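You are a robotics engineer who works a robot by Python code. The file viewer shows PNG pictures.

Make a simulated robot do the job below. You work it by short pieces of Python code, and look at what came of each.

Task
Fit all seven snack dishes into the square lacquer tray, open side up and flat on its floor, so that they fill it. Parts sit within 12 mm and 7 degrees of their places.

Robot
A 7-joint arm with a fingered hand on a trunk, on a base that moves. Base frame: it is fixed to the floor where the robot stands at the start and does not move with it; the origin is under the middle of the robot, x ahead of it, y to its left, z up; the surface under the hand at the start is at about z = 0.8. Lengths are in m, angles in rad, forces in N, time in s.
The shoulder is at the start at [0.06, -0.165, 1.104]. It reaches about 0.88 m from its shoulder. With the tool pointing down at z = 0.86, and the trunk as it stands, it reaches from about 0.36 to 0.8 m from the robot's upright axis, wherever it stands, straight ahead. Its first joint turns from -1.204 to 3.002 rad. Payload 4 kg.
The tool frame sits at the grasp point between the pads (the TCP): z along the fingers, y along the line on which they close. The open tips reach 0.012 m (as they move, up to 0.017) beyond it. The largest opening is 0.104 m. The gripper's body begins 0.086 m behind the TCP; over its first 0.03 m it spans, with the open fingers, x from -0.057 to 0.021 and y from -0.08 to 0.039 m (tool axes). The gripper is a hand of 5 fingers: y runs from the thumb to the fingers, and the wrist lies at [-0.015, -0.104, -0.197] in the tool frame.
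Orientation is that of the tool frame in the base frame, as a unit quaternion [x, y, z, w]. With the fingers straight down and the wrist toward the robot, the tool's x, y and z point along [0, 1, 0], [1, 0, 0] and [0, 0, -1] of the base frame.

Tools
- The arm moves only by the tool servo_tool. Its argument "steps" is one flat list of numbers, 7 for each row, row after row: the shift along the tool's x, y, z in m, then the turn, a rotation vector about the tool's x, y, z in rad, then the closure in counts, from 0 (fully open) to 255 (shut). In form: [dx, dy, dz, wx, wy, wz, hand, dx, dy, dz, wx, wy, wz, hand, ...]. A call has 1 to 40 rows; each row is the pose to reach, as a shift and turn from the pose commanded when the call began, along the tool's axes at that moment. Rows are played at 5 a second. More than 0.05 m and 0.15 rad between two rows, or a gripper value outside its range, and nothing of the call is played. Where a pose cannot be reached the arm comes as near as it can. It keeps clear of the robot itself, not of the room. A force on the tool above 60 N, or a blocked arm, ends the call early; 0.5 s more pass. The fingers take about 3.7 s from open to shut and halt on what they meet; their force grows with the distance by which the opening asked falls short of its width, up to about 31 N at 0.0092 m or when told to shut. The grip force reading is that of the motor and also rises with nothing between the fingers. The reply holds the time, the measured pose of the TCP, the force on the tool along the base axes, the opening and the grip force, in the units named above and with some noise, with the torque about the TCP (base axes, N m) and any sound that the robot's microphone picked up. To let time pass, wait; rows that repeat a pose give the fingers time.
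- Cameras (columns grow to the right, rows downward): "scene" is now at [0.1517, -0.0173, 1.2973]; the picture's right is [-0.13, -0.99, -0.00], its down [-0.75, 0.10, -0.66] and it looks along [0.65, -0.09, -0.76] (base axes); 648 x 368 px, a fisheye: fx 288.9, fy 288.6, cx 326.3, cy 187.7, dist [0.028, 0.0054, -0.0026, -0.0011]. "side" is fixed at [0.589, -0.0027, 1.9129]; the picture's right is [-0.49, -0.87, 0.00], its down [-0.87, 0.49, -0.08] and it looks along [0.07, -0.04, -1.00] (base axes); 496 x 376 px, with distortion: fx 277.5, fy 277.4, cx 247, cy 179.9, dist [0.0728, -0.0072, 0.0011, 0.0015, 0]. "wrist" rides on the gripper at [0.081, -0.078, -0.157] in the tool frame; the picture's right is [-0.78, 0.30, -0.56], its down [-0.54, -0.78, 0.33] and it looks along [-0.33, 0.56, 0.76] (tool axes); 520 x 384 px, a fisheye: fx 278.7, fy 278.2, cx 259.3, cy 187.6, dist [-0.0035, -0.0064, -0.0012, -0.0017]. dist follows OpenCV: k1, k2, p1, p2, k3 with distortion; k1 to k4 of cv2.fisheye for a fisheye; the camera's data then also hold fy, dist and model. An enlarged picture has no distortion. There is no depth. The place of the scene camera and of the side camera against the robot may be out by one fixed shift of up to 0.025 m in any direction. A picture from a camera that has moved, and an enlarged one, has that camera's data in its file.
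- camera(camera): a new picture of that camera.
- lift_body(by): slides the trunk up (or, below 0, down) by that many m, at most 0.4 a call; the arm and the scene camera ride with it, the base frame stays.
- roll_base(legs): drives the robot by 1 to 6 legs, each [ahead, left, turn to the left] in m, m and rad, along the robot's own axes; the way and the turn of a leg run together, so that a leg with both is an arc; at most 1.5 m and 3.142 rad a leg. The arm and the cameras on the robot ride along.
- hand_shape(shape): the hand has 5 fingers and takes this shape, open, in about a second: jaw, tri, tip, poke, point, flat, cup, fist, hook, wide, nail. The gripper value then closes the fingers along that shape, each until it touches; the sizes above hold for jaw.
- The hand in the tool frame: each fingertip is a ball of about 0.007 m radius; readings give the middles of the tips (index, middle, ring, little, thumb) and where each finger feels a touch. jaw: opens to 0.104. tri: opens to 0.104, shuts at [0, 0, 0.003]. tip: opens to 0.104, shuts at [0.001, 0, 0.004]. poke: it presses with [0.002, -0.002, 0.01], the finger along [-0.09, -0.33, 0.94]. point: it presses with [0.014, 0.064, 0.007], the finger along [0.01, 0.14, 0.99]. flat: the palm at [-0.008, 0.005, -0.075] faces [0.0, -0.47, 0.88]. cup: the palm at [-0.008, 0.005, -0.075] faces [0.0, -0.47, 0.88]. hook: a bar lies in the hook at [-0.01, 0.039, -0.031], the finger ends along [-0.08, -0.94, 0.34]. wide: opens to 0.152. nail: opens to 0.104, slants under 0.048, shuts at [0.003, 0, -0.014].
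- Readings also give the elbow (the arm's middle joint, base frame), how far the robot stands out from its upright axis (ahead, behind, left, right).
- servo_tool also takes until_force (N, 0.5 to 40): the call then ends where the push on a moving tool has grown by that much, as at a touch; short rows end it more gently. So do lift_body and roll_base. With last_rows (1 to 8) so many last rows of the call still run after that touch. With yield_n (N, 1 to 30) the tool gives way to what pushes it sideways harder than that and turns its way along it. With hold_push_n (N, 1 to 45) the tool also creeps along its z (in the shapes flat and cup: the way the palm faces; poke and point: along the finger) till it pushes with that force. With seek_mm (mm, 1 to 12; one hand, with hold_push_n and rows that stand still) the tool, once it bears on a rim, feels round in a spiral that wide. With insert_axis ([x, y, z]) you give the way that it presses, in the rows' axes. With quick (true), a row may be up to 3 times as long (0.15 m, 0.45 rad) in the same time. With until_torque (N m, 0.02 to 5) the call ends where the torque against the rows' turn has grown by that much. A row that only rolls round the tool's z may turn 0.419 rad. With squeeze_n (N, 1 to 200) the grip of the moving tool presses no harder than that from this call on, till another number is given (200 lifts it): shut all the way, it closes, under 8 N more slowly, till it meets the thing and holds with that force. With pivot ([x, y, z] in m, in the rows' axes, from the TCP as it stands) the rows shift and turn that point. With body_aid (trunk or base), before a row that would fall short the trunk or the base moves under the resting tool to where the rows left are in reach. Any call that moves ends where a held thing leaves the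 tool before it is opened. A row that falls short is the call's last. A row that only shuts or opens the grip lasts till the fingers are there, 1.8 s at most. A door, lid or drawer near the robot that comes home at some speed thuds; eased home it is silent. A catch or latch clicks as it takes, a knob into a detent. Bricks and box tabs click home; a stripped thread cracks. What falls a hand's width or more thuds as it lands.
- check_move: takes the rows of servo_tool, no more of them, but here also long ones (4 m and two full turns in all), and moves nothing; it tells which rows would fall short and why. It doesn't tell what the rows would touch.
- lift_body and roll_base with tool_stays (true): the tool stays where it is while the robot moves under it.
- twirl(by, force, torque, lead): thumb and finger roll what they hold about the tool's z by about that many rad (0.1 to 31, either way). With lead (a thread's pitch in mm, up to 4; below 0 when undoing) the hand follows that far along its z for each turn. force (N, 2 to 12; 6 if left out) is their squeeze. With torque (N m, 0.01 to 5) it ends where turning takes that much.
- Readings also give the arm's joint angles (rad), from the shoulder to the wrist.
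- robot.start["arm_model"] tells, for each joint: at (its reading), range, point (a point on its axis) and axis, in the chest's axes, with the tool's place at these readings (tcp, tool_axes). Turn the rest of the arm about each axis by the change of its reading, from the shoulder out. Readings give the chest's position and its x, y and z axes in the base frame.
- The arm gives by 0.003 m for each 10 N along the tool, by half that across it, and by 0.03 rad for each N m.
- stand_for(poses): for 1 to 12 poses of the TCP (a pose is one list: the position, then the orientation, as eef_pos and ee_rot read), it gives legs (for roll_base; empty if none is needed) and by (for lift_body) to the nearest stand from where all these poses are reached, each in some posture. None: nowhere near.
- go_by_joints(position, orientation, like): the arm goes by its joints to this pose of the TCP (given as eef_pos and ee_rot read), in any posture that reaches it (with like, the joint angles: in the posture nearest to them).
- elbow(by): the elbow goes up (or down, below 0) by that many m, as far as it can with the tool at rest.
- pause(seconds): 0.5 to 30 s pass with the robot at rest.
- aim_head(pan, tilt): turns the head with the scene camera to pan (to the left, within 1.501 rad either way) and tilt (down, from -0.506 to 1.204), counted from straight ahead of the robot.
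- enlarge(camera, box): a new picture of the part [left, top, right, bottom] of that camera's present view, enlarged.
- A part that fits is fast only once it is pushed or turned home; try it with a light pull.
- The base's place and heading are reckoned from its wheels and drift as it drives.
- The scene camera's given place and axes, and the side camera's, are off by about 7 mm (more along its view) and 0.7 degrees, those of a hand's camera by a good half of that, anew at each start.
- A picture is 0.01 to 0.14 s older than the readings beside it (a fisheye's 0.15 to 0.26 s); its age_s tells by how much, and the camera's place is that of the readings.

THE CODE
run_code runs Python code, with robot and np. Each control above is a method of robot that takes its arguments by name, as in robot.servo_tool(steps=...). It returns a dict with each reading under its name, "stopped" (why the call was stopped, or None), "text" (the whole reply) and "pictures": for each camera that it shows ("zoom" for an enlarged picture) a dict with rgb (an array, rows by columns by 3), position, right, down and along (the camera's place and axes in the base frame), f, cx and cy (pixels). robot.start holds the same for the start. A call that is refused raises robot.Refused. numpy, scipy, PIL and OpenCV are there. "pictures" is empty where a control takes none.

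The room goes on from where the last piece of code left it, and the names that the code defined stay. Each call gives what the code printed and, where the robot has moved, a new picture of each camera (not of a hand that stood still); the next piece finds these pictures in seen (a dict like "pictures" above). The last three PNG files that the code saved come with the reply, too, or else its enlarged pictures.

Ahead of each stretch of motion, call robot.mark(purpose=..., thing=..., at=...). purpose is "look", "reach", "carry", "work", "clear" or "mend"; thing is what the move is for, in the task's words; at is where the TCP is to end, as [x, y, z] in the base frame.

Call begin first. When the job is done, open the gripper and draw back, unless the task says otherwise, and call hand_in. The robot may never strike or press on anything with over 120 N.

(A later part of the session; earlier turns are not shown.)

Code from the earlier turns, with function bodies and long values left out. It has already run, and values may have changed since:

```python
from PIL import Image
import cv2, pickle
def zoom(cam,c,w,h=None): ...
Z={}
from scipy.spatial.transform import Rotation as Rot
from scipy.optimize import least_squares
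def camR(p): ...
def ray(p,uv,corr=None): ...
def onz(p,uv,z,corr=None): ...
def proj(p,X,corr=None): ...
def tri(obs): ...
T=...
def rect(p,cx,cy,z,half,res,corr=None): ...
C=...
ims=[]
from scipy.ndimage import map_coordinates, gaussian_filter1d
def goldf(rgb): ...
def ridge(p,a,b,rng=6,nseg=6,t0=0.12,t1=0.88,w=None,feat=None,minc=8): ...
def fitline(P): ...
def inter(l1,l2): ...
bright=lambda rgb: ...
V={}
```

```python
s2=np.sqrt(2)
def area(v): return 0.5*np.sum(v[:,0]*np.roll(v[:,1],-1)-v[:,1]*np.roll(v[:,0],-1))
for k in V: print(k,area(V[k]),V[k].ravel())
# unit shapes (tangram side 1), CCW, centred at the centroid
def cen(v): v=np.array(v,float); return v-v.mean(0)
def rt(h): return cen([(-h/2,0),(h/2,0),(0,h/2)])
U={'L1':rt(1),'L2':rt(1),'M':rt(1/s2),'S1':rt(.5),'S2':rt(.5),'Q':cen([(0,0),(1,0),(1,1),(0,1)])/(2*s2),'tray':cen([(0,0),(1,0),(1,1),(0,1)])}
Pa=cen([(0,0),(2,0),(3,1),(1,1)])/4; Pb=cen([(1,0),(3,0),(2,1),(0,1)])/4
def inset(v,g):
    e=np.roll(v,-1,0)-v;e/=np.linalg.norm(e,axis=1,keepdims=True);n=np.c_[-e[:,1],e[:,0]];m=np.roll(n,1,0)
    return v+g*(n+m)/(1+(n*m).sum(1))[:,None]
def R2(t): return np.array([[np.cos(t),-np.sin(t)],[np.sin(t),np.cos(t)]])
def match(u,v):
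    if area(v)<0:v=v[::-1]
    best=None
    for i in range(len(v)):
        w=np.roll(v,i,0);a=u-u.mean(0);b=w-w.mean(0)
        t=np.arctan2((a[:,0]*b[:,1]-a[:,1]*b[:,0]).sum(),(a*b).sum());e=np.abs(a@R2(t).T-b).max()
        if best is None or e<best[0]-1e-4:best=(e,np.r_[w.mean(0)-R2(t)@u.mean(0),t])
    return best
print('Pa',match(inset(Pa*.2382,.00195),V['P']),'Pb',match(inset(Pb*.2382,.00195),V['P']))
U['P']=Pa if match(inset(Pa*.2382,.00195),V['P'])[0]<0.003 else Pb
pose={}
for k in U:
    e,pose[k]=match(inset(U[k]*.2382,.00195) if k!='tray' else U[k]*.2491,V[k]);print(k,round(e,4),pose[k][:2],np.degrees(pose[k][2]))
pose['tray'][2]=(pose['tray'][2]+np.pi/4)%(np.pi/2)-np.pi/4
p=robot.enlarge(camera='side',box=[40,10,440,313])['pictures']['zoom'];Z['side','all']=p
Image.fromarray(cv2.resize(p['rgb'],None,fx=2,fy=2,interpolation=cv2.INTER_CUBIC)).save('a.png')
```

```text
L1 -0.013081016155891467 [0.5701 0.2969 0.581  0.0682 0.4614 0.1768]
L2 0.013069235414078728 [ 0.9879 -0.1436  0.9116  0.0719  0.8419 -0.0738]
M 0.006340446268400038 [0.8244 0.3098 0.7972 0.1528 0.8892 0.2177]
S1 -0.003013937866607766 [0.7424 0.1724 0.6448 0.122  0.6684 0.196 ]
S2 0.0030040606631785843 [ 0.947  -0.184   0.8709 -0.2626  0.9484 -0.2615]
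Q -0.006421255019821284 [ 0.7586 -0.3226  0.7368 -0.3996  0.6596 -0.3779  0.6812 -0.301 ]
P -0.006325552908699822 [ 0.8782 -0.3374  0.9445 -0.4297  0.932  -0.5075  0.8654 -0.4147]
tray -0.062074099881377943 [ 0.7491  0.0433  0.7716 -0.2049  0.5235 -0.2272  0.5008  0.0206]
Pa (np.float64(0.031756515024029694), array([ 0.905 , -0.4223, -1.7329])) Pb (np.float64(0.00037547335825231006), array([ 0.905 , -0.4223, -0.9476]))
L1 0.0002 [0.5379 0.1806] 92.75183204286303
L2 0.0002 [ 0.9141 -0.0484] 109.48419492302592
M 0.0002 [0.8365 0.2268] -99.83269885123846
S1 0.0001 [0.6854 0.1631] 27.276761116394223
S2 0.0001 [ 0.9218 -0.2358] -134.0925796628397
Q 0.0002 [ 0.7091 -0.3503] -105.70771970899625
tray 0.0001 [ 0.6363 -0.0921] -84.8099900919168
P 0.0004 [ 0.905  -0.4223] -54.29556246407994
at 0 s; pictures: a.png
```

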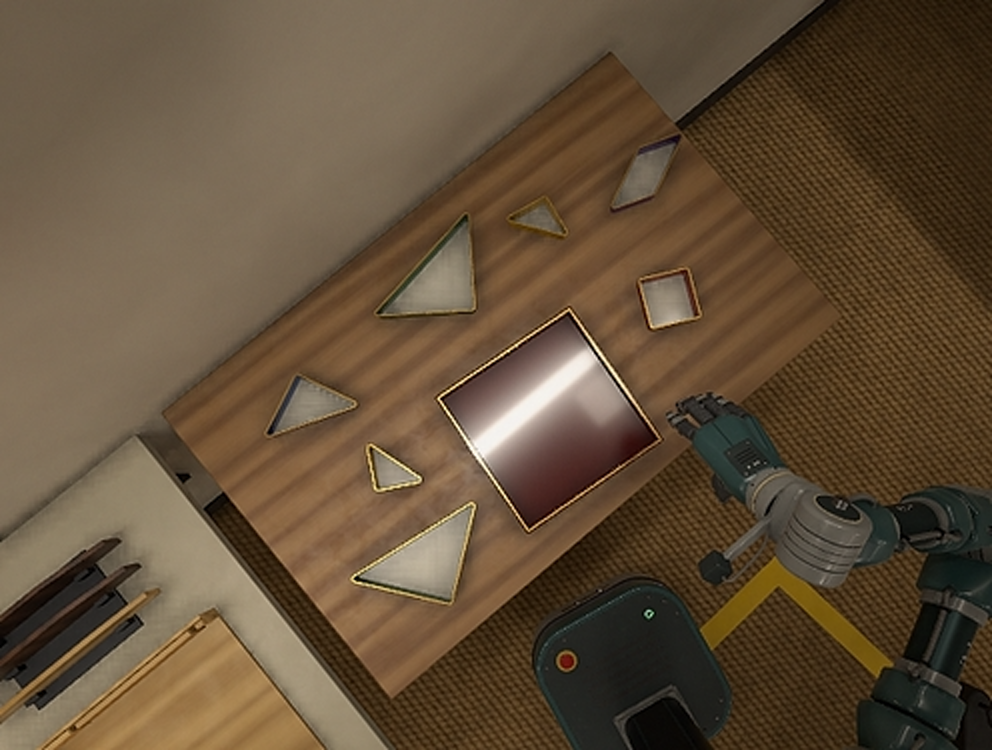

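```python
print('table',onz(Z['side','all'],np.array([(612,52),(838,316),(393,697),(163,413)])/2,0.80))
# coarse BA from hand-picked points
pts=[]
for i in range(4): pts.append(('t',[(c,'tray',T[c][i]) for c in T]))
pts+= [('d',[('side','L1',C['L1'][1]),('scene','L1',(1251-648,194)),('wrist','tray',(150,204))]),
('d',[('side','L1',C['L1'][0]),('scene','L1',(722-648,268))]),('d',[('side','L1',C['L1'][2]),('scene','L1',(968-648,453))]),
('d',[('side','L2',C['L2'][0]),('scene','L2',(504,910-648)),('wrist','far',(875-520,244))]),
('d',[('side','L2',C['L2'][1]),('scene','L2',(159,1005-648)),('wrist','far',(606-520,82))]),
('d',[('side','L2',C['L2'][2]),('scene','L2',(421,1053-648)),('wrist','far',(736-520,273))]),
('d',[('side','M',C['M'][0]),('scene','M',(872-648,1017-648))]),('d',[('side','M',C['M'][1]),('scene','M',(1130-648,1020-648)),('wrist','tray',(245,42))]),
('d',[('side','S2',C['S2'][0]),('scene','S2',(878-648,324)),('wrist','far',(910-520,311))]),
('d',[('side','Q',C['Q'][3]),('scene','Q',(1516-1296,413)),('wrist','Q',(142,830-520))]),('d',[('side','Q',C['Q'][2]),('wrist','Q',(262,963-520))]),
('d',[('side','P',C['P'][0]),('scene','Q',(1475-1296,198)),('wrist','Q',(310,580-520))])]
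cn=['side','scene','wrist']
def f0(x):
    cr={c:x[6*i:6*i+6] for i,c in enumerate(cn)};zt,zd=x[18:20];r=[]
    for j,(ty,obs) in enumerate(pts):
        X=np.r_[x[20+2*j:22+2*j],zt if ty=='t' else zd]
        for c,k,uv in obs:
            p=Z[c,k];r+=list((proj(p,X,cr[c])[0]-uv)/1.5)
    for c in cn:
        r+=list(cr[c][:3]/(0.003 if c=='wrist' else 0.015))+list(cr[c][3:]/(0.005 if c=='wrist' else 0.009))
    return np.array(r)
x0=np.r_[np.zeros(18),.825,.83,np.concatenate([onz(Z[o[0][0],o[0][1]],o[0][2],.83)[0,:2] for _,o in pts])]
sol=least_squares(f0,x0,x_scale=0.01);x=sol.x
print(np.sqrt(np.mean(sol.fun**2)),x[:18].reshape(3,6),x[18:20]);cov=np.linalg.inv(sol.jac.T@sol.jac);print(np.sqrt(np.diag(cov))[:24])
corr={c:x[6*i:6*i+6].copy() for i,c in enumerate(cn)}
for c in cn: print(c,'shift in base',camR(Z[c,'tray'])@corr[c][:3])
P=x[20:28].reshape(4,2);print(P,np.linalg.norm(P-np.roll(P,1,0),axis=1))
```

```text
table [[ 1.1173 -0.4851  0.8   ]
 [ 0.5544 -0.5824  0.8   ]
 [ 0.3781  0.3276  0.8   ]
 [ 0.9441  0.4381  0.8   ]]
0.5399949922934509 [[-0.0055  0.006   0.0028 -0.0085  0.0045  0.0041]
 [-0.0137  0.015   0.0062 -0.011   0.0018  0.0065]
 [ 0.0012 -0.     -0.0001  0.0091  0.0021  0.0013]] [0.8291 0.8294]
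[0.0078 0.0075 0.0133 0.0064 0.0063 0.0042 0.0041 0.0047 0.0053 0.0025 0.0035 0.0034 0.0029 0.0029 0.0029 0.0034 0.0035 0.0035 0.0082 0.0082 0.0073 0.0048
 0.0076 0.0039]
side shift in base [-0.0023  0.0076 -0.0033]
scene shift in base [-0.0054  0.0146 -0.0144]
wrist shift in base [ 0.0003 -0.0009  0.0007]
[[ 0.7339  0.0492]
 [ 0.7542 -0.1959]
 [ 0.5085 -0.2172]
 [ 0.4884  0.0278]] [0.2465 0.246  0.2466 0.2458]
at 0 s; pictures: none, as the robot has not moved
```

```python
G=dict(a=0.2352,g=0.00195,tg=0.2462,zd=0.8294,zt=0.8291)
def poly(k,ps,G,z=None,ins=None):
    if k=='tray': v=inset(U[k]*G['tg'],ins or 0);zz=G['zt']
    else: v=inset(U[k]*G['a'],G['g'] if ins is None else ins);zz=G['zd']
    v=v@R2(ps[2]).T+ps[:2]
    return np.c_[v,np.full(len(v),zz if z is None else z)]
for k in U:
    p=Z['side',k];uv=proj(p,np.c_[V[k],np.full(len(V[k]),.83 if k!='tray' else .825)])
    v=onz(p,uv,.8293,corr['side'])[:,:2]
    e,ps=match(inset(U[k]*G['a'],G['g']) if k!='tray' else U[k]*G['tg'],v)
    per={'Q':np.pi/2,'tray':np.pi/2,'P':np.pi}.get(k,2*np.pi)
    ps[2]=pose[k][2]+(ps[2]-pose[k][2]+per/2)%per-per/2;pose[k]=ps
def detect(p,k,X,cr,rng_m=0.002,nseg=6,t0=.14,t1=.86,minc=8):
    out=[];uv=proj(p,X,cr);n=len(X)
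    for i in range(n):
        A,B=X[i],X[(i+1)%n];e=(B-A)/np.linalg.norm(B-A);nn=np.array([-e[1],e[0],0]);m=(A+B)/2
        if (m-p['position'])@p['along']<0.03: continue
        a,b=uv[i],uv[(i+1)%n];t=(b-a)/np.linalg.norm(b-a);q=proj(p,[m-.00125*nn,m+.00125*nn],cr);d=q[1]-q[0]
        px=p['f']/((m-p['position'])@p['along'])
        w=max(2.5,abs(d[0]*t[1]-d[1]*t[0]))
        r=ridge(p,a,b,rng=max(2.5,rng_m*px),w=w,nseg=nseg,t0=t0,t1=t1,minc=minc,feat=bright if k[0]=='S' else None)
        for row in r: out.append((i,row[0],row[1],row[3]))
    return np.array(out).reshape(-1,4)
def edgeres(p,X,D,cr):
    o,d=ray(p,D[:,1:3],cr);i=D[:,0].astype(int);A=X[i];B=X[(i+1)%len(X)]
    n=np.cross(B-A,d);n/=np.linalg.norm(n,axis=1,keepdims=True)
    return ((A-o)*n).sum(1)
OBS=[]
use=[('side',k,k) for k in U]+[('scene',k,k) for k in ['tray','L1','L2','M']]+[('wrist','tray','tray'),('wrist','far','L2')]
for c,v,k in use:
    D=detect(Z[c,v],k,poly(k,pose[k],G),corr[c]);OBS.append((c,Z[c,v],k,D))
ks=list(U)
def unp(x):
    cr={c:x[6*i:6*i+6] for i,c in enumerate(cn)};g=dict(zip(['a','g','tg','zd','zt'],x[18:23]));ps={k:x[23+3*i:26+3*i] for i,k in enumerate(ks)};return cr,g,ps
def f1(x):
    cr,g,ps=unp(x);r=[edgeres(p,poly(k,ps[k],g),D,cr[c])/0.0003 for c,p,k,D in OBS]
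    for c in cn: r+=[cr[c][:3]/(0.003 if c=='wrist' else 0.015),cr[c][3:]/(0.005 if c=='wrist' else 0.009)]
    return np.concatenate(r)
x0=np.r_[np.concatenate([corr[c] for c in cn]),[G[k] for k in ['a','g','tg','zd','zt']],np.concatenate([pose[k] for k in ks])]
sol=least_squares(f1,x0,x_scale=0.01,loss='soft_l1',f_scale=2)
corr,G,pose=unp(sol.x.copy());print(corr,G,pose,sep='\n')
for c,p,k,D in OBS: r=edgeres(p,poly(k,pose[k],G),D,corr[c]);print(c,k,len(D),np.round(1000*r.mean(),2),np.round(1000*r.std(),2))
def wallview(p,A,B,z0,z1,cr,res=0.0002):
    L=np.linalg.norm(B[:2]-A[:2]);ts=np.arange(0,L,res)/L;zs=np.arange(z1,z0,-res)
    X=np.zeros((len(zs),len(ts),3));X[...,:2]=A[:2]+ts[None,:,None]*(B[:2]-A[:2]);X[...,2]=zs[:,None]
    uv=proj(p,X.reshape(-1,3),cr).reshape(len(zs),len(ts),2).astype(np.float32)
    im=cv2.remap(p['rgb'],uv[...,0],uv[...,1],cv2.INTER_CUBIC)
    im=(255*(im/255.)**0.6).astype(np.uint8)
    for j in range(0,len(zs),25): im[j,:20]=255
    return im
ims=[]
X=poly('M',pose['M'],G,ins=.0007);ims.append(wallview(Z['scene','M'],X[0],X[1],G['zd']-.04,G['zd']+.005,corr['scene'])[:,:700])
X=poly('tray',pose['tray'],G,ins=.004);ims.append(wallview(Z['scene',(278,134)],X[2],X[1],G['zt']-.04,G['zt']+.005,corr['scene'])[:,:700])
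X=poly('tray',pose['tray'],G,ins=-.004);ims.append(wallview(Z['scene',(290,208)],X[3],X[0],G['zt']-.04,G['zt']+.005,corr['scene'])[:,:700])
X=poly('L1',pose['L1'],G,ins=.0032);ims.append(wallview(Z['scene','L1'],X[0],X[1],G['zd']-.04,G['zd']+.005,corr['scene'])[:,:700])
Image.fromarray(np.vstack(ims)).save('a.png');print([i.shape for i in ims])
```

```text
{'side': array([-0.0072,  0.0129,  0.0111, -0.0046,  0.0078,  0.0032]), 'scene': array([-0.0161,  0.0145,  0.0089, -0.0122,  0.006 ,  0.0042]), 'wrist': array([ 0.0015, -0.0001, -0.0003,  0.0073,  0.0009, -0.0004])}
{'a': np.float64(0.23523741527462183), 'g': np.float64(0.0019405197643321756), 'tg': np.float64(0.24532414822630438), 'zd': np.float64(0.8299717813437532), 'zt': np.float64(0.8300617515893272)}
{'L1': array([0.524 , 0.1861, 1.6146]), 'L2': array([ 0.8944, -0.0415,  1.9084]), 'M': array([ 0.8188,  0.2301, -1.7456]), 'S1': array([0.6696, 0.1681, 0.472 ]), 'S2': array([ 0.9015, -0.2267, -2.342 ]), 'Q': array([ 0.6913, -0.3396, -1.8483]), 'tray': array([ 0.6199, -0.0835,  0.0874]), 'P': array([ 0.8846, -0.4112, -0.9488])}
side L1 18 0.07 0.05
side L2 18 -0.09 0.06
side M 18 -0.02 0.04
side S1 18 0.0 0.04
side S2 18 -0.03 0.04
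side Q 24 0.01 0.03
side tray 24 -0.03 0.05
side P 24 0.04 0.06
scene tray 24 -0.0 0.09
scene L1 18 -0.13 0.05
scene L2 18 0.0 0.13
scene M 18 0.02 0.05
wrist tray 24 0.04 0.09
wrist L2 18 0.15 0.18
[(226, 700, 3), (226, 700, 3), (226, 700, 3), (226, 700, 3)]
at 0 s; pictures: a.png
```

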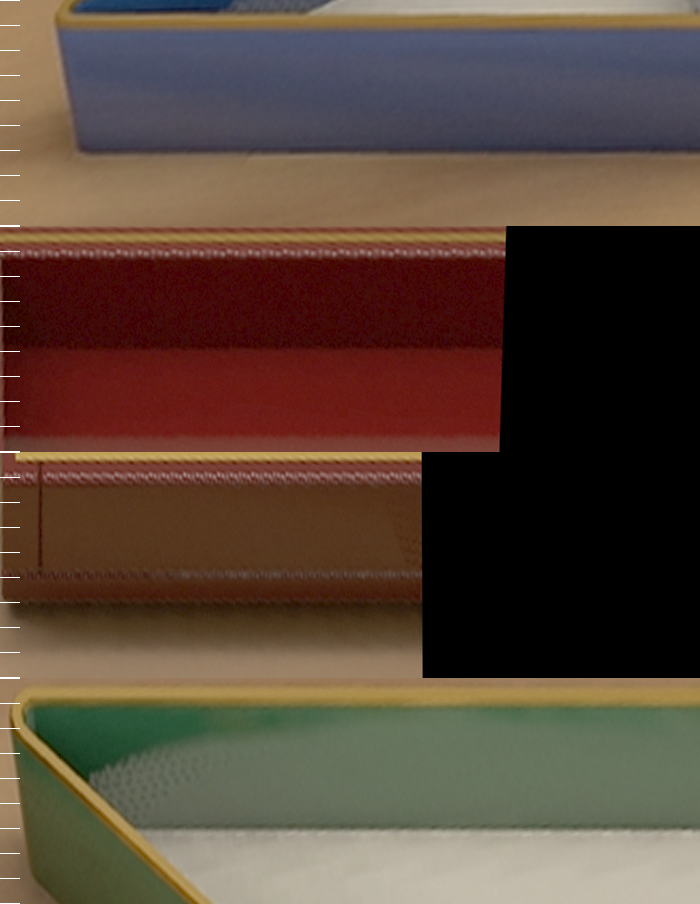

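```python
am=robot.start['arm_model'];q0=np.array(am['at']);RG=np.array(am['range']);PT=np.array(am['point']);AX=np.array(am['axis']);AX/=np.linalg.norm(AX,axis=1,keepdims=True)
TCP0=np.array(am['tcp']);RT0=np.array(am['tool_axes']).T;u,_,vt=np.linalg.svd(RT0);RT0=u@vt
KK=[np.array([[0,-a[2],a[1]],[a[2],0,-a[0]],[-a[1],a[0],0]]) for a in AX];KK2=[K@K for K in KK]
def fk(q):
    R=np.eye(3);t=np.zeros(3);ps=[];ax=[]
    for i in range(7):
        ps.append(R@PT[i]+t);ax.append(R@AX[i]);d=q[i]-q0[i]
        Ri=np.eye(3)+np.sin(d)*KK[i]+(1-np.cos(d))*KK2[i]
        t=t+R@(PT[i]-Ri@PT[i]);R=R@Ri
    return R@TCP0+t,R@RT0,np.array(ps),np.array(ax)
def Rdown(psi):
    y=np.array([np.cos(psi),np.sin(psi),0]);z=np.array([0,0,-1.]);return np.c_[np.cross(y,z),y,z]
def ik(p,R,q,mar=0.08,it=60):
    q=q.copy();lo=RG[:,0]+mar;hi=RG[:,1]-mar
    for _ in range(it):
        t,Rt,ps,ax=fk(q);E=R@Rt.T
        e=np.r_[p-t,0.3*cv2.Rodrigues(E)[0].ravel()]
        if np.linalg.norm(e)<3e-4:return q,True
        J=np.vstack([np.cross(ax,t-ps).T,0.3*ax.T]);w=np.ones(7)
        for _2 in range(3):
            Jw=J*w;dq=Jw.T@np.linalg.solve(Jw@Jw.T+2e-4*np.eye(6),e)
            bad=((q<=lo+1e-6)&(dq<0))|((q>=hi-1e-6)&(dq>0))
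            if not bad.any():break
            w[bad]=0
        q=np.clip(q+dq*min(1,0.4/max(1e-9,np.abs(dq).max())),lo,hi)
    return q,False
import time;t0=time.time()
def yawrange(p):
    out=[];q=q0.copy()
    for s in np.linspace(0,1,8)[1:]:
        q,ok=ik(TCP0+(p-TCP0)*s,Rdown(s*0.5),q)
    qs=q.copy()
    for sg in (1,-1):
        q=qs.copy();last=None
        for d in range(0,200,10):
            q,ok=ik(p,Rdown(np.radians(30+sg*d)),q)
            if not ok:break
            last=30+sg*d
        out.append(last)
    return out[::-1]
for cz in (1.104,1.25):
    print('chest z',cz)
    for x in (0.35,0.45,0.55,0.65,0.72):
        print(x,[yawrange(np.array([x,y,0.82-cz])) for y in (0.3,0.15,0,-0.15,-0.3,-0.45)])
print(time.time()-t0)
```

```text
chest z 1.104
0.35 [[10, 150], [-50, 220], [None, None], [None, None], [10, 220], [-140, 180]]
0.45 [[0, 130], [-80, 220], [-70, 220], [-90, 220], [-110, 200], [-150, 170]]
0.55 [[10, 100], [-70, 150], [-120, 210], [-110, 200], [-140, 180], [-160, 100]]
0.65 [[None, None], [-40, 90], [-100, 110], [-120, 110], [-130, 90], [-110, 40]]
0.72 [[None, None], [-10, 50], [-60, 70], [-80, 70], [-90, 50], [None, None]]
chest z 1.25
0.35 [[10, 140], [-40, 220], [-70, 220], [-90, 220], [-110, 220], [-20, 170]]
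0.45 [[10, 120], [-50, 190], [-70, 220], [-100, 220], [-120, 190], [-160, 150]]
0.55 [[30, 70], [-60, 120], [-80, 170], [-110, 190], [-150, 160], [-150, 70]]
0.65 [[None, None], [-20, 70], [-80, 90], [-100, 90], [-110, 60], [None, None]]
0.72 [[None, None], [None, None], [-40, 50], [-60, 50], [-70, 30], [None, None]]
2.282683849334717
at 0 s; pictures: none, as the robot has not moved
```

```python
SL={'La':[(4,0),(4,4),(2,2)],'Lb':[(4,4),(0,4),(2,2)],'Sa':[(0,4),(0,2),(1,3)],'Q':[(2,2),(1,3),(0,2),(1,1)],'Sb':[(2,2),(1,1),(3,1)],'P':[(4,0),(3,1),(1,1),(2,0)],'M':[(2,0),(0,2),(0,0)]}
SL={k:(np.array(v,float)-2)/4 for k,v in SL.items()}
typ={'La':'L1','Lb':'L1','Sa':'S1','Sb':'S1','Q':'Q','P':'P','M':'M'}
SP={k:match(U[typ[k]],SL[k])[1] for k in SL}
wrap=lambda a:(a+np.pi)%(2*np.pi)-np.pi
# grip edges (layout coords) for each slot
GE={'La':[((2,2),(4,0),1/3),((2,2),(4,4),1/3)],'Lb':[((2,2),(0,4),1/3),((2,2),(4,4),1/3)],'M':[((2,0),(0,2),.5)],'P':[((1,1),(3,1),.55)],'Sb':[((2,2),(1,1),.38)],'Q':[((1,3),(0,2),.42)],'Sa':[((0,4),(0,2),.5)]}
def options(slot,k,rot):
    out=[];th=pose['tray'][2]+rot*np.pi/2
    for gi,(A,B,t) in enumerate(GE[slot]):
        A=(np.array(A)-2)/4;B=(np.array(B)-2)/4;g=A+t*(B-A);e=(B-A)/np.linalg.norm(B-A);n=np.array([-e[1],e[0]])
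        if n@(SP[slot][:2]-g)<0:n=-n
        gl=R2(-SP[slot][2])@(g-SP[slot][:2])*G['a'];gt=pose['tray'][:2]+R2(th)@g*G['a'];gs=pose[k][:2]+R2(pose[k][2])@gl
        ns={'Q':4,'P':2}.get(k,1)
        for sy in range(ns):
            ps=pose[k][2]+sy*2*np.pi/ns;gs=pose[k][:2]+R2(ps)@gl
            d=wrap(th+SP[slot][2]-ps)
            for fin in (1,-1):
                yt=th+np.arctan2(*(fin*n)[::-1]);ys=yt-d
                w=lambda a:np.degrees(wrap(a-0.7)+0.7)
                out.append((slot,k,gi,sy,fin,gs,w(ys),gt,w(yt)))
    return out
for rot in range(4):
    print('ROT',rot)
    for slot,kk in [('La',['L1','L2']),('Lb',['L1','L2']),('M',['M']),('P',['P']),('Sb',['S1','S2']),('Q',['Q']),('Sa',['S1','S2'])]:
        for k in kk:
            for o in options(slot,k,rot):
                far=o[5][0]>0.78
                if (-85<o[6]<(85 if far else 170)) and -85<o[8]<200 and not(k=='Q' and abs(o[6]-o[8])>50):
                    print('  ',o[:5],o[5].round(2),round(o[6]),'->',o[7].round(2),round(o[8]))
```

```text
ROT 0
   ('La', 'L1', 0, 0, 1) [0.49 0.15] 48 -> [ 0.66 -0.12] 50
   ('La', 'L1', 1, 0, 1) [0.48 0.22] -42 -> [ 0.66 -0.04] -40
   ('La', 'L1', 1, 0, -1) [0.48 0.22] 138 -> [ 0.66 -0.04] 140
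   ('La', 'L2', 0, 0, 1) [ 0.87 -0.09] 64 -> [ 0.66 -0.12] 50
   ('La', 'L2', 1, 0, 1) [ 0.84 -0.02] -26 -> [ 0.66 -0.04] -40
   ('Lb', 'L1', 0, 0, 1) [0.48 0.22] -42 -> [ 0.58 -0.05] 50
   ('Lb', 'L1', 1, 0, 1) [0.49 0.15] 48 -> [ 0.66 -0.04] 140
   ('Lb', 'L2', 0, 0, 1) [ 0.84 -0.02] -26 -> [ 0.58 -0.05] 50
   ('Lb', 'L2', 1, 0, 1) [ 0.87 -0.09] 64 -> [ 0.66 -0.04] 140
   ('P', 'P', 0, 0, -1) [ 0.89 -0.37] 36 -> [ 0.63 -0.14] 95
   ('P', 'P', 0, 1, 1) [ 0.87 -0.45] 36 -> [ 0.63 -0.14] -85
   ('Sb', 'S1', 0, 0, 1) [0.64 0.17] -18 -> [ 0.6  -0.11] -40
   ('Sb', 'S1', 0, 0, -1) [0.64 0.17] 162 -> [ 0.6  -0.11] 140
   ('Sb', 'S2', 0, 0, -1) [ 0.93 -0.22] 1 -> [ 0.6  -0.11] 140
   ('Q', 'Q', 0, 3, 1) [ 0.65 -0.32] -16 -> [ 0.53 -0.06] -40
   ('Q', 'Q', 0, 3, -1) [ 0.65 -0.32] 164 -> [ 0.53 -0.06] 140
   ('Sa', 'S1', 0, 0, 1) [0.68 0.15] 117 -> [ 0.5  -0.04] 5
   ('Sa', 'S1', 0, 0, -1) [0.68 0.15] -63 -> [ 0.5  -0.04] 185
   ('Sa', 'S2', 0, 0, 1) [ 0.89 -0.21] -44 -> [ 0.5  -0.04] 5
ROT 1
   ('La', 'L1', 0, 0, 1) [0.49 0.15] 48 -> [ 0.66 -0.04] 140
   ('La', 'L1', 1, 0, 1) [0.48 0.22] -42 -> [ 0.58 -0.05] 50
   ('La', 'L2', 0, 0, 1) [ 0.87 -0.09] 64 -> [ 0.66 -0.04] 140
   ('La', 'L2', 1, 0, 1) [ 0.84 -0.02] -26 -> [ 0.58 -0.05] 50
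   ('Lb', 'L1', 0, 0, 1) [0.48 0.22] -42 -> [ 0.58 -0.13] 140
   ('Lb', 'L1', 0, 0, -1) [0.48 0.22] 138 -> [ 0.58 -0.13] -40
   ('Lb', 'L2', 0, 0, 1) [ 0.84 -0.02] -26 -> [ 0.58 -0.13] 140
   ('M', 'M', 0, 0, 1) [0.79 0.23] -10 -> [ 0.68 -0.14] -40
   ('P', 'P', 0, 0, -1) [ 0.89 -0.37] 36 -> [ 0.68 -0.07] 185
   ('P', 'P', 0, 1, 1) [ 0.87 -0.45] 36 -> [ 0.68 -0.07] 5
   ('Sb', 'S1', 0, 0, 1) [0.64 0.17] -18 -> [ 0.64 -0.1 ] 50
   ('Q', 'Q', 0, 0, 1) [ 0.67 -0.38] 74 -> [ 0.59 -0.17] 50
   ('Sa', 'S1', 0, 0, 1) [0.68 0.15] 117 -> [ 0.57 -0.21] 95
   ('Sa', 'S1', 0, 0, -1) [0.68 0.15] -63 -> [ 0.57 -0.21] -85
   ('Sa', 'S2', 0, 0, 1) [ 0.89 -0.21] -44 -> [ 0.57 -0.21] 95
ROT 2
   ('La', 'L1', 1, 0, 1) [0.48 0.22] -42 -> [ 0.58 -0.13] 140
   ('La', 'L1', 1, 0, -1) [0.48 0.22] 138 -> [ 0.58 -0.13] -40
   ('La', 'L2', 1, 0, 1) [ 0.84 -0.02] -26 -> [ 0.58 -0.13] 140
   ('Lb', 'L1', 0, 0, -1) [0.48 0.22] 138 -> [ 0.66 -0.12] 50
   ('Lb', 'L1', 1, 0, 1) [0.49 0.15] 48 -> [ 0.58 -0.13] -40
   ('Lb', 'L2', 1, 0, 1) [ 0.87 -0.09] 64 -> [ 0.58 -0.13] -40
   ('M', 'M', 0, 0, 1) [0.79 0.23] -10 -> [ 0.67 -0.02] 50
   ('P', 'P', 0, 0, -1) [ 0.89 -0.37] 36 -> [ 0.61 -0.03] -85
   ('P', 'P', 0, 1, 1) [ 0.87 -0.45] 36 -> [ 0.61 -0.03] 95
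   ('Sb', 'S1', 0, 0, 1) [0.64 0.17] -18 -> [ 0.64 -0.06] 140
   ('Sb', 'S1', 0, 0, -1) [0.64 0.17] 162 -> [ 0.64 -0.06] -40
   ('Sb', 'S2', 0, 0, -1) [ 0.93 -0.22] 1 -> [ 0.64 -0.06] -40
   ('Q', 'Q', 0, 1, 1) [ 0.73 -0.36] 164 -> [ 0.71 -0.11] 140
   ('Q', 'Q', 0, 1, -1) [ 0.73 -0.36] -16 -> [ 0.71 -0.11] -40
   ('Sa', 'S1', 0, 0, 1) [0.68 0.15] 117 -> [ 0.74 -0.13] 185
   ('Sa', 'S1', 0, 0, -1) [0.68 0.15] -63 -> [ 0.74 -0.13] 5
   ('Sa', 'S2', 0, 0, 1) [ 0.89 -0.21] -44 -> [ 0.74 -0.13] 185
ROT 3
   ('La', 'L1', 0, 0, 1) [0.49 0.15] 48 -> [ 0.58 -0.13] -40
   ('La', 'L1', 1, 0, -1) [0.48 0.22] 138 -> [ 0.66 -0.12] 50
   ('La', 'L2', 0, 0, 1) [ 0.87 -0.09] 64 -> [ 0.58 -0.13] -40
   ('Lb', 'L1', 0, 0, 1) [0.48 0.22] -42 -> [ 0.66 -0.04] -40
   ('Lb', 'L1', 0, 0, -1) [0.48 0.22] 138 -> [ 0.66 -0.04] 140
   ('Lb', 'L1', 1, 0, 1) [0.49 0.15] 48 -> [ 0.66 -0.12] 50
   ('Lb', 'L2', 0, 0, 1) [ 0.84 -0.02] -26 -> [ 0.66 -0.04] -40
   ('Lb', 'L2', 1, 0, 1) [ 0.87 -0.09] 64 -> [ 0.66 -0.12] 50
   ('M', 'M', 0, 0, 1) [0.79 0.23] -10 -> [ 0.56 -0.03] 140
   ('P', 'P', 0, 0, -1) [ 0.89 -0.37] 36 -> [ 0.56 -0.09] 5
   ('P', 'P', 0, 1, 1) [ 0.87 -0.45] 36 -> [ 0.56 -0.09] 185
   ('Sb', 'S1', 0, 0, -1) [0.64 0.17] 162 -> [ 0.6  -0.06] 50
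   ('Sb', 'S2', 0, 0, -1) [ 0.93 -0.22] 1 -> [ 0.6  -0.06] 50
   ('Q', 'Q', 0, 2, -1) [ 0.71 -0.3 ] 74 -> [0.65 0.  ] 50
   ('Sa', 'S1', 0, 0, 1) [0.68 0.15] 117 -> [0.67 0.04] -85
   ('Sa', 'S1', 0, 0, -1) [0.68 0.15] -63 -> [0.67 0.04] 95
   ('Sa', 'S2', 0, 0, 1) [ 0.89 -0.21] -44 -> [0.67 0.04] -85
at 0 s; pictures: none, as the robot has not moved
```

```python
cur_p=np.array(robot.start['eef_pos'],float);cur_R=Rot.from_quat(robot.start['ee_rot']).as_matrix()
print(robot.start['eef_pos'],robot.start['ee_rot'])
def row(p,R,h,p0=None,R0=None):
    p0=cur_p if p0 is None else p0;R0=cur_R if R0 is None else R0
    return list(R0.T@(np.array(p)-p0))+list(Rot.from_matrix(R0.T@R).as_rotvec())+[h]
def pick(rot,lst):
    return [[o for o in options(l[0],l[1],rot) if o[2:5]==l[2:]][0] for l in lst]
plan1=pick(1,[('La','L1',1,0,1),('La','L1',0,0,1),('Lb','L2',0,0,1),('M','M',0,0,1),('P','P',0,1,1),('Sb','S1',0,0,1),('Q','Q',0,0,1),('Sa','S2',0,0,1)])
poses=[]
for o in plan1[1:]:
    poses+=[list(o[5])+[.82]+list(Rot.from_matrix(Rdown(np.radians(o[6]))).as_quat())]
for o in plan1[2:7]:
    poses+=[list(o[7])+[.82]+list(Rot.from_matrix(Rdown(np.radians(o[8]))).as_quat())]
r=robot.stand_for(poses=[[float(v) for v in p] for p in poses]);print(r['text'])
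def chk(b,xy,yaw,z=.82,dz=0):
    p=np.r_[R2(-b[2])@(xy-np.array(b[:2])),z-dz];y=np.radians(yaw)-b[2]
    rows=row((p+cur_p)/2+[0.03,0,0],Rdown(y/2),0)+row(p+[0,0,.06],Rdown(y),0)+row(p,Rdown(y),0)
    return robot.check_move(steps=[float(v) for v in rows])
b=(0.21,0.05,0.0)
for o in plan1:
    for xy,yw in((o[5],o[6]),(o[7],o[8])):
        r=chk(b,xy,yw);print(o[:2],xy.round(2),round(yw),r['text'][:400].replace('\n',' | '))
print(r.keys())
```

```text
[0.4798, -0.2054, 1.0303] [0.708, 0.707, 0.0, 0.0]
legs: [[0.225, 0.0, 0.0], [0.0, 0.0, 0.262]]
by: 0.0
('La', 'L1') [0.48 0.22] -42 every row is in reach | fingertips at the last pose, as now bent (base frame): [[0.319, 0.14, 0.819], [0.309, 0.127, 0.818], [0.297, 0.115, 0.822], [0.286, 0.105, 0.841], [0.229, 0.215, 0.82]]
('La', 'L1') [ 0.58 -0.05] 50 every row is in reach | fingertips at the last pose, as now bent (base frame): [[0.4, -0.048, 0.819], [0.413, -0.058, 0.818], [0.426, -0.069, 0.822], [0.436, -0.08, 0.841], [0.329, -0.142, 0.82]]
('La', 'L1') [0.49 0.15] 48 would fall short: row 2, 3 (row 2: joint 4 at its end (1 is at the shoulder); short by 0.134 m and 0.262 rad; another posture of the arm reaches the last pose; with body_aid the robot looks for a place from which the rows are in reach) | fingertips at the last pose, as now bent (base frame): [[0.311, 0.144, 0.819], [0.324, 0.133, 0.818], [0.336, 0.121, 0.822], [0.346, 0.11, 0.841], [0.236, 0.053, 0.
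('La', 'L1') [ 0.66 -0.04] 140 every row is in reach | fingertips at the last pose, as now bent (base frame): [[0.397, -0.057, 0.819], [0.407, -0.043, 0.818], [0.418, -0.03, 0.822], [0.429, -0.02, 0.841], [0.49, -0.127, 0.82]]
('Lb', 'L2') [ 0.84 -0.02] -26 every row is in reach | fingertips at the last pose, as now bent (base frame): [[0.689, -0.086, 0.819], [0.682, -0.101, 0.818], [0.675, -0.117, 0.822], [0.667, -0.129, 0.841], [0.581, -0.04, 0.82]]
('Lb', 'L2') [ 0.58 -0.13] 140 every row is in reach | fingertips at the last pose, as now bent (base frame): [[0.325, -0.142, 0.819], [0.336, -0.128, 0.818], [0.346, -0.115, 0.822], [0.358, -0.105, 0.841], [0.419, -0.212, 0.82]]
('M', 'M') [0.79 0.23] -10 every row is in reach | fingertips at the last pose, as now bent (base frame): [[0.639, 0.182, 0.818], [0.637, 0.166, 0.817], [0.634, 0.149, 0.821], [0.629, 0.134, 0.84], [0.523, 0.197, 0.819]]
('M', 'M') [ 0.68 -0.14] -40 every row is in reach | fingertips at the last pose, as now bent (base frame): [[0.521, -0.218, 0.819], [0.511, -0.232, 0.818], [0.5, -0.245, 0.822], [0.489, -0.255, 0.841], [0.428, -0.147, 0.82]]
('P', 'P') [ 0.87 -0.45] 36 would fall short: row 2, 3 (row 2: the arm is stretched; short by 0.005 m and 0.0 rad; no clear posture reaches the last pose from here; it does with the base 0.1 m ahead and 0.0 to the left; it does with the tool turned by [-0.087, -0.524, 0.0] rad about the base axes; with body_aid the robot looks for a place from which the rows are in reach) | fingertips at the last pose, as now bent (base frame)
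('P', 'P') [ 0.68 -0.07] 5 every row is in reach | fingertips at the last pose, as now bent (base frame): [[0.525, -0.11, 0.819], [0.527, -0.127, 0.818], [0.529, -0.144, 0.822], [0.528, -0.159, 0.841], [0.409, -0.126, 0.82]]
('Sb', 'S1') [0.64 0.17] -18 every row is in reach | fingertips at the last pose, as now bent (base frame): [[0.488, 0.112, 0.819], [0.484, 0.096, 0.818], [0.479, 0.08, 0.822], [0.472, 0.066, 0.841], [0.375, 0.143, 0.82]]
('Sb', 'S1') [ 0.64 -0.1 ] 50 every row is in reach | fingertips at the last pose, as now bent (base frame): [[0.466, -0.104, 0.819], [0.48, -0.114, 0.818], [0.493, -0.125, 0.822], [0.503, -0.136, 0.841], [0.396, -0.197, 0.82]]
('Q', 'Q') [ 0.67 -0.38] 74 every row is in reach | fingertips at the last pose, as now bent (base frame): [[0.473, -0.369, 0.819], [0.49, -0.372, 0.818], [0.506, -0.377, 0.822], [0.52, -0.383, 0.841], [0.447, -0.483, 0.82]]
('Q', 'Q') [ 0.59 -0.17] 50 every row is in reach | fingertips at the last pose, as now bent (base frame): [[0.415, -0.17, 0.819], [0.429, -0.18, 0.818], [0.442, -0.191, 0.822], [0.452, -0.202, 0.841], [0.345, -0.263, 0.82]]
('Sa', 'S2') [ 0.89 -0.21] -44 every row is in reach | fingertips at the last pose, as now bent (base frame): [[0.723, -0.298, 0.819], [0.712, -0.31, 0.818], [0.7, -0.323, 0.822], [0.688, -0.332, 0.841], [0.635, -0.22, 0.82]]
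('Sa', 'S2') [ 0.57 -0.21] 95 every row is in reach | fingertips at the last pose, as now bent (base frame): [[0.35, -0.197, 0.819], [0.367, -0.194, 0.818], [0.384, -0.193, 0.822], [0.399, -0.194, 0.841], [0.366, -0.313, 0.82]]
dict_keys(['stopped', 'text', 'every row is in reach', 'fingertips at the last pose, as now bent (base frame)', 'pictures'])
at 0 s; pictures: scene, wrist, side
```

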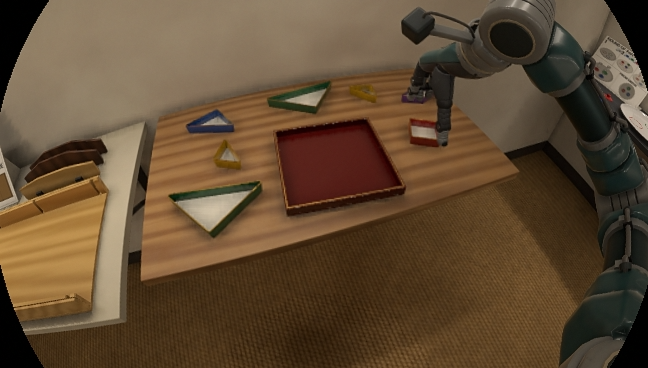

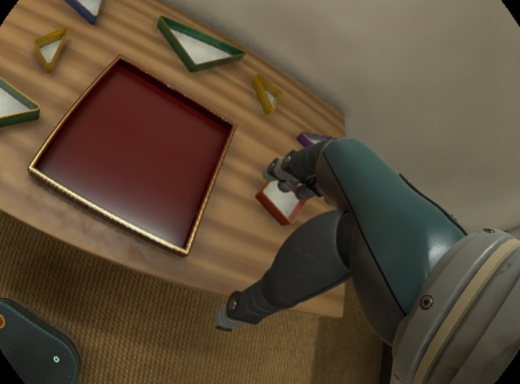

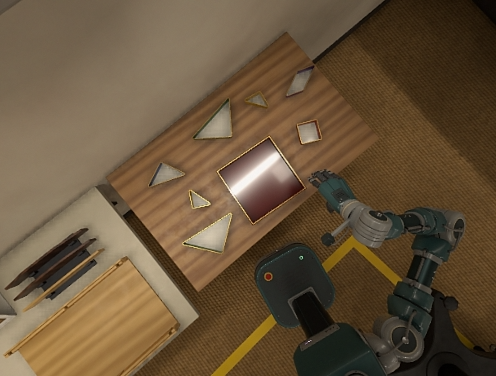

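```python
robot.mark(purpose='reach',thing='large green triangular dish',at=[0.49,0.15,0.82])
r=robot.hand_shape(shape='tri');print(r['text'])
a=zoom('scene',(435,95),130);b=zoom('wrist',(290,235),220);c=zoom('side',(335,195),82,62)
Z['scene','hand']=a;Z['wrist','hand']=b;Z['side','hand']=c;tips_open=np.array(r['fingertips']);r_open=r
Image.fromarray(a['rgb']).save('a.png');Image.fromarray(b['rgb']).save('b.png');Image.fromarray(c['rgb']).save('c.png')
```

```text
time_s: 0.9
eef_pos: [0.48, -0.2054, 1.0308]
ee_rot: [0.708, 0.707, 0.0, -0.001]
contact_force: [0.5, -0.3, -0.1]
wrist_torque: [0.01, -0.02, 0.02]
gripper_width: 0.1024
grasp_force: 0.0
shape: tri
fingertips: [[0.0085, 0.058, 0.0032], [-0.0095, 0.0584, 0.0037], [-0.0246, -0.0079, -0.051], [-0.0362, -0.0083, -0.0551], [0.0006, -0.0588, 0.0016]]
joint angles: [1.253, 1.044, -0.737, 2.176, 1.183, -1.765, 0.901]
elbow: [0.2364, -0.45, 1.06]
trunk travel left (down, up): [-0.599, 0.311]
robot x, y, heading: [0.0004, -0.0023, 0.004]
stands out: [0.557, 0.24, 0.24, 0.534]
chest position: [0.0025, -0.0045, 1.1041]
chest axes: [[1.0, 0.0, -0.002], [0.0, 1.0, 0.0031], [0.002, -0.0031, 1.0]]
head pan, tilt: [-0.134, 0.853]
at 1 s; pictures: scene, wrist, side, a.png, b.png, c.png
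```

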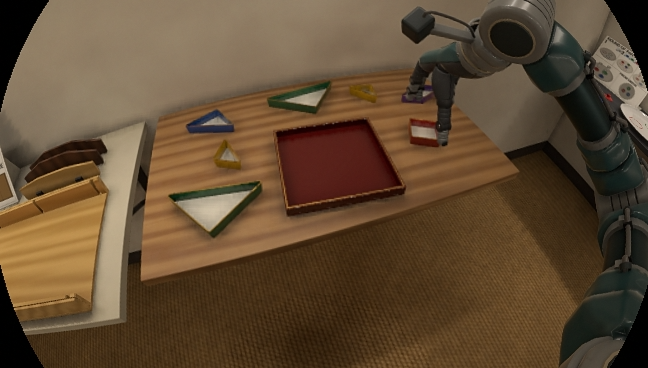

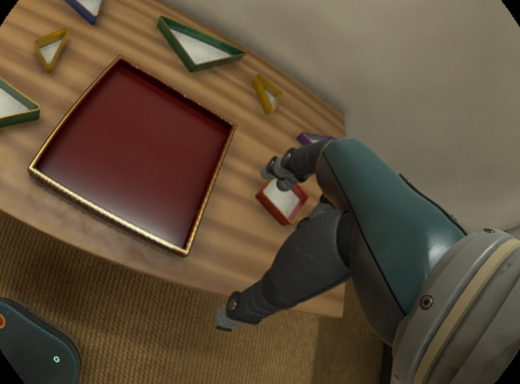

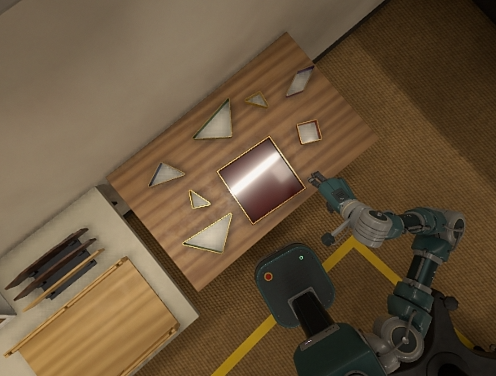

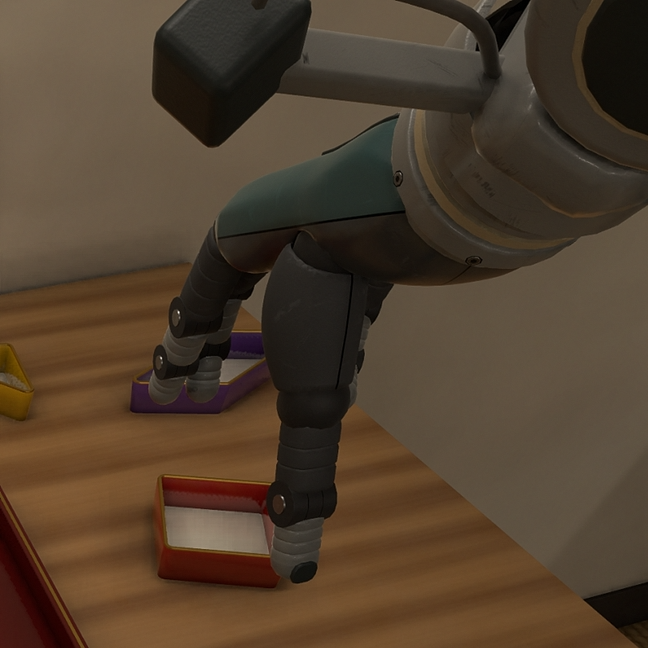

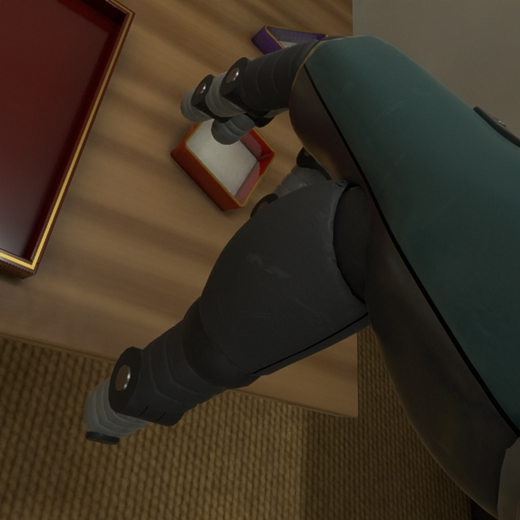

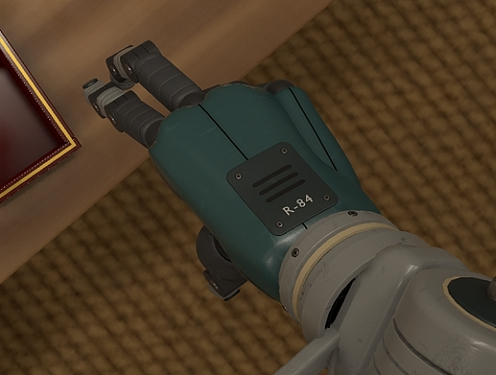

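```python
cur_p=np.array([0.48,-0.2054,1.0306]);cur_R=Rot.from_quat([0.7075,0.7067,0,-0.0005]).as_matrix()
Xt=cur_p+tips_open[[0,1,4]]@cur_R.T
ims=[]
for c in cn:
    p=Z[c,'hand'];im=p['rgb'].copy();im=(255*(im/255.)**0.7).astype(np.uint8)
    for X,uv in zip(Xt,proj(p,Xt,corr[c])):
        cv2.circle(im,(int(uv[0]*16),int(uv[1]*16)),int(16*0.007*p['f']/((X-p['position'])@p['along'])),(0,255,0),1,cv2.LINE_AA,4)
    ims.append(np.pad(im,((0,648-im.shape[0]),(0,0),(0,0))))
Image.fromarray(np.hstack(ims)).save('a.png')
def chkpath(b,lst,dz=0):
    rows=[];pp=cur_p;yy=0
    for xy,z,yaw in lst:
        p=np.r_[R2(-b[2])@(np.array(xy)-np.array(b[:2])),z-dz];y=np.radians(yaw)-b[2]
        n=int(abs(y-yy)/1.2)+1
        for i in range(1,n+1): rows+=row(pp+(p-pp)*i/n,Rdown(yy+(y-yy)*i/n),190)
        pp=p;yy=y
    t=robot.check_move(steps=[float(v) for v in rows])['text']
    return t.split('\n')[0][:330]
def chko(b,o,dz=0): return chkpath(b,[(o[5],.88,o[6]),(o[5],.82,o[6]),(o[5],.88,o[6]),(o[7],.88,o[8]),(o[7],.825,o[8])],dz)
for b in [(0,0,0),(0.225,0.0,0.262),(0.23,0.02,0.1),(0.235,0.03,0.0)]:
    print(b)
    for o in (plan1 if b[0] else plan1[:2]): print('  ',o[:5],chko(b,o))
```

```text
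(0, 0, 0)
   ('La', 'L1', 1, 0, 1) every row is in reach
   ('La', 'L1', 0, 0, 1) would fall short: row 5, 6 (row 5: the arm is stretched; short by 0.027 m and 0.175 rad; no clear posture reaches the last pose from here; it does with the base 0.1 m ahead and 0.0 to the left; it does with the tool turned by [0.052, -0.524, 0.0] rad about the base axes; with body_aid the robot looks for a place from which the r
(0.225, 0.0, 0.262)
   ('La', 'L1', 1, 0, 1) would fall short: row 2, 3, 4, 5, 6 (row 2: joint 2, 7 at its end (1 is at the shoulder); short by 0.047 m and 0.0 rad; the last pose is in reach with the trunk moved by 0.1 m; with body_aid the robot looks for a place from which the rows are in reach)
   ('La', 'L1', 0, 0, 1) would fall short: row 1, 2, 3, 4 (row 1: joint 4 at its end (1 is at the shoulder); short by 0.189 m and 0.279 rad; another posture of the arm reaches the last pose; with body_aid the robot looks for a place from which the rows are in reach)
   ('Lb', 'L2', 0, 0, 1) every row is in reach
   ('M', 'M', 0, 0, 1) every row is in reach
   ('P', 'P', 0, 1, 1) every row is in reach
   ('Sb', 'S1', 0, 0, 1) every row is in reach
   ('Q', 'Q', 0, 0, 1) every row is in reach
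   ('Sa', 'S2', 0, 0, 1) every row is in reach
(0.23, 0.02, 0.1)
   ('La', 'L1', 1, 0, 1) would fall short: row 1, 2, 3, 4, 5, 6 (row 1: joint 2, 7 at its end (1 is at the shoulder); short by 0.008 m and 0.017 rad; the last pose is in reach with the trunk moved by 0.05 m; with body_aid the robot looks for a place from which the rows are in reach)
   ('La', 'L1', 0, 0, 1) would fall short: row 1, 2, 3, 4 (row 1: joint 4 at its end (1 is at the shoulder); short by 0.225 m and 0.401 rad; another posture of the arm reaches the last pose; with body_aid the robot looks for a place from which the rows are in reach)
   ('Lb', 'L2', 0, 0, 1) every row is in reach
   ('M', 'M', 0, 0, 1) every row is in reach
   ('P', 'P', 0, 1, 1) every row is in reach
   ('Sb', 'S1', 0, 0, 1) every row is in reach
   ('Q', 'Q', 0, 0, 1) every row is in reach
   ('Sa', 'S2', 0, 0, 1) every row is in reach
(0.235, 0.03, 0.0)
   ('La', 'L1', 1, 0, 1) would fall short: row 1, 2, 3, 5, 6 (row 1: joint 2, 6, 7 at its end (1 is at the shoulder); short by 0.018 m and 0.035 rad; the last pose is in reach with the trunk moved by 0.05 m; with body_aid the robot looks for a place from which the rows are in reach)
   ('La', 'L1', 0, 0, 1) would fall short: row 1, 2, 3, 4 (row 1: joint 4 at its end (1 is at the shoulder); short by 0.244 m and 0.471 rad; another posture of the arm reaches the last pose; with body_aid the robot looks for a place from which the rows are in reach)
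   ('Lb', 'L2', 0, 0, 1) every row is in reach
   ('M', 'M', 0, 0, 1) every row is in reach
   ('P', 'P', 0, 1, 1) every row is in reach
   ('Sb', 'S1', 0, 0, 1) every row is in reach
   ('Q', 'Q', 0, 0, 1) every row is in reach
   ('Sa', 'S2', 0, 0, 1) every row is in reach
at 1 s; pictures: scene, wrist, side, a.png
```

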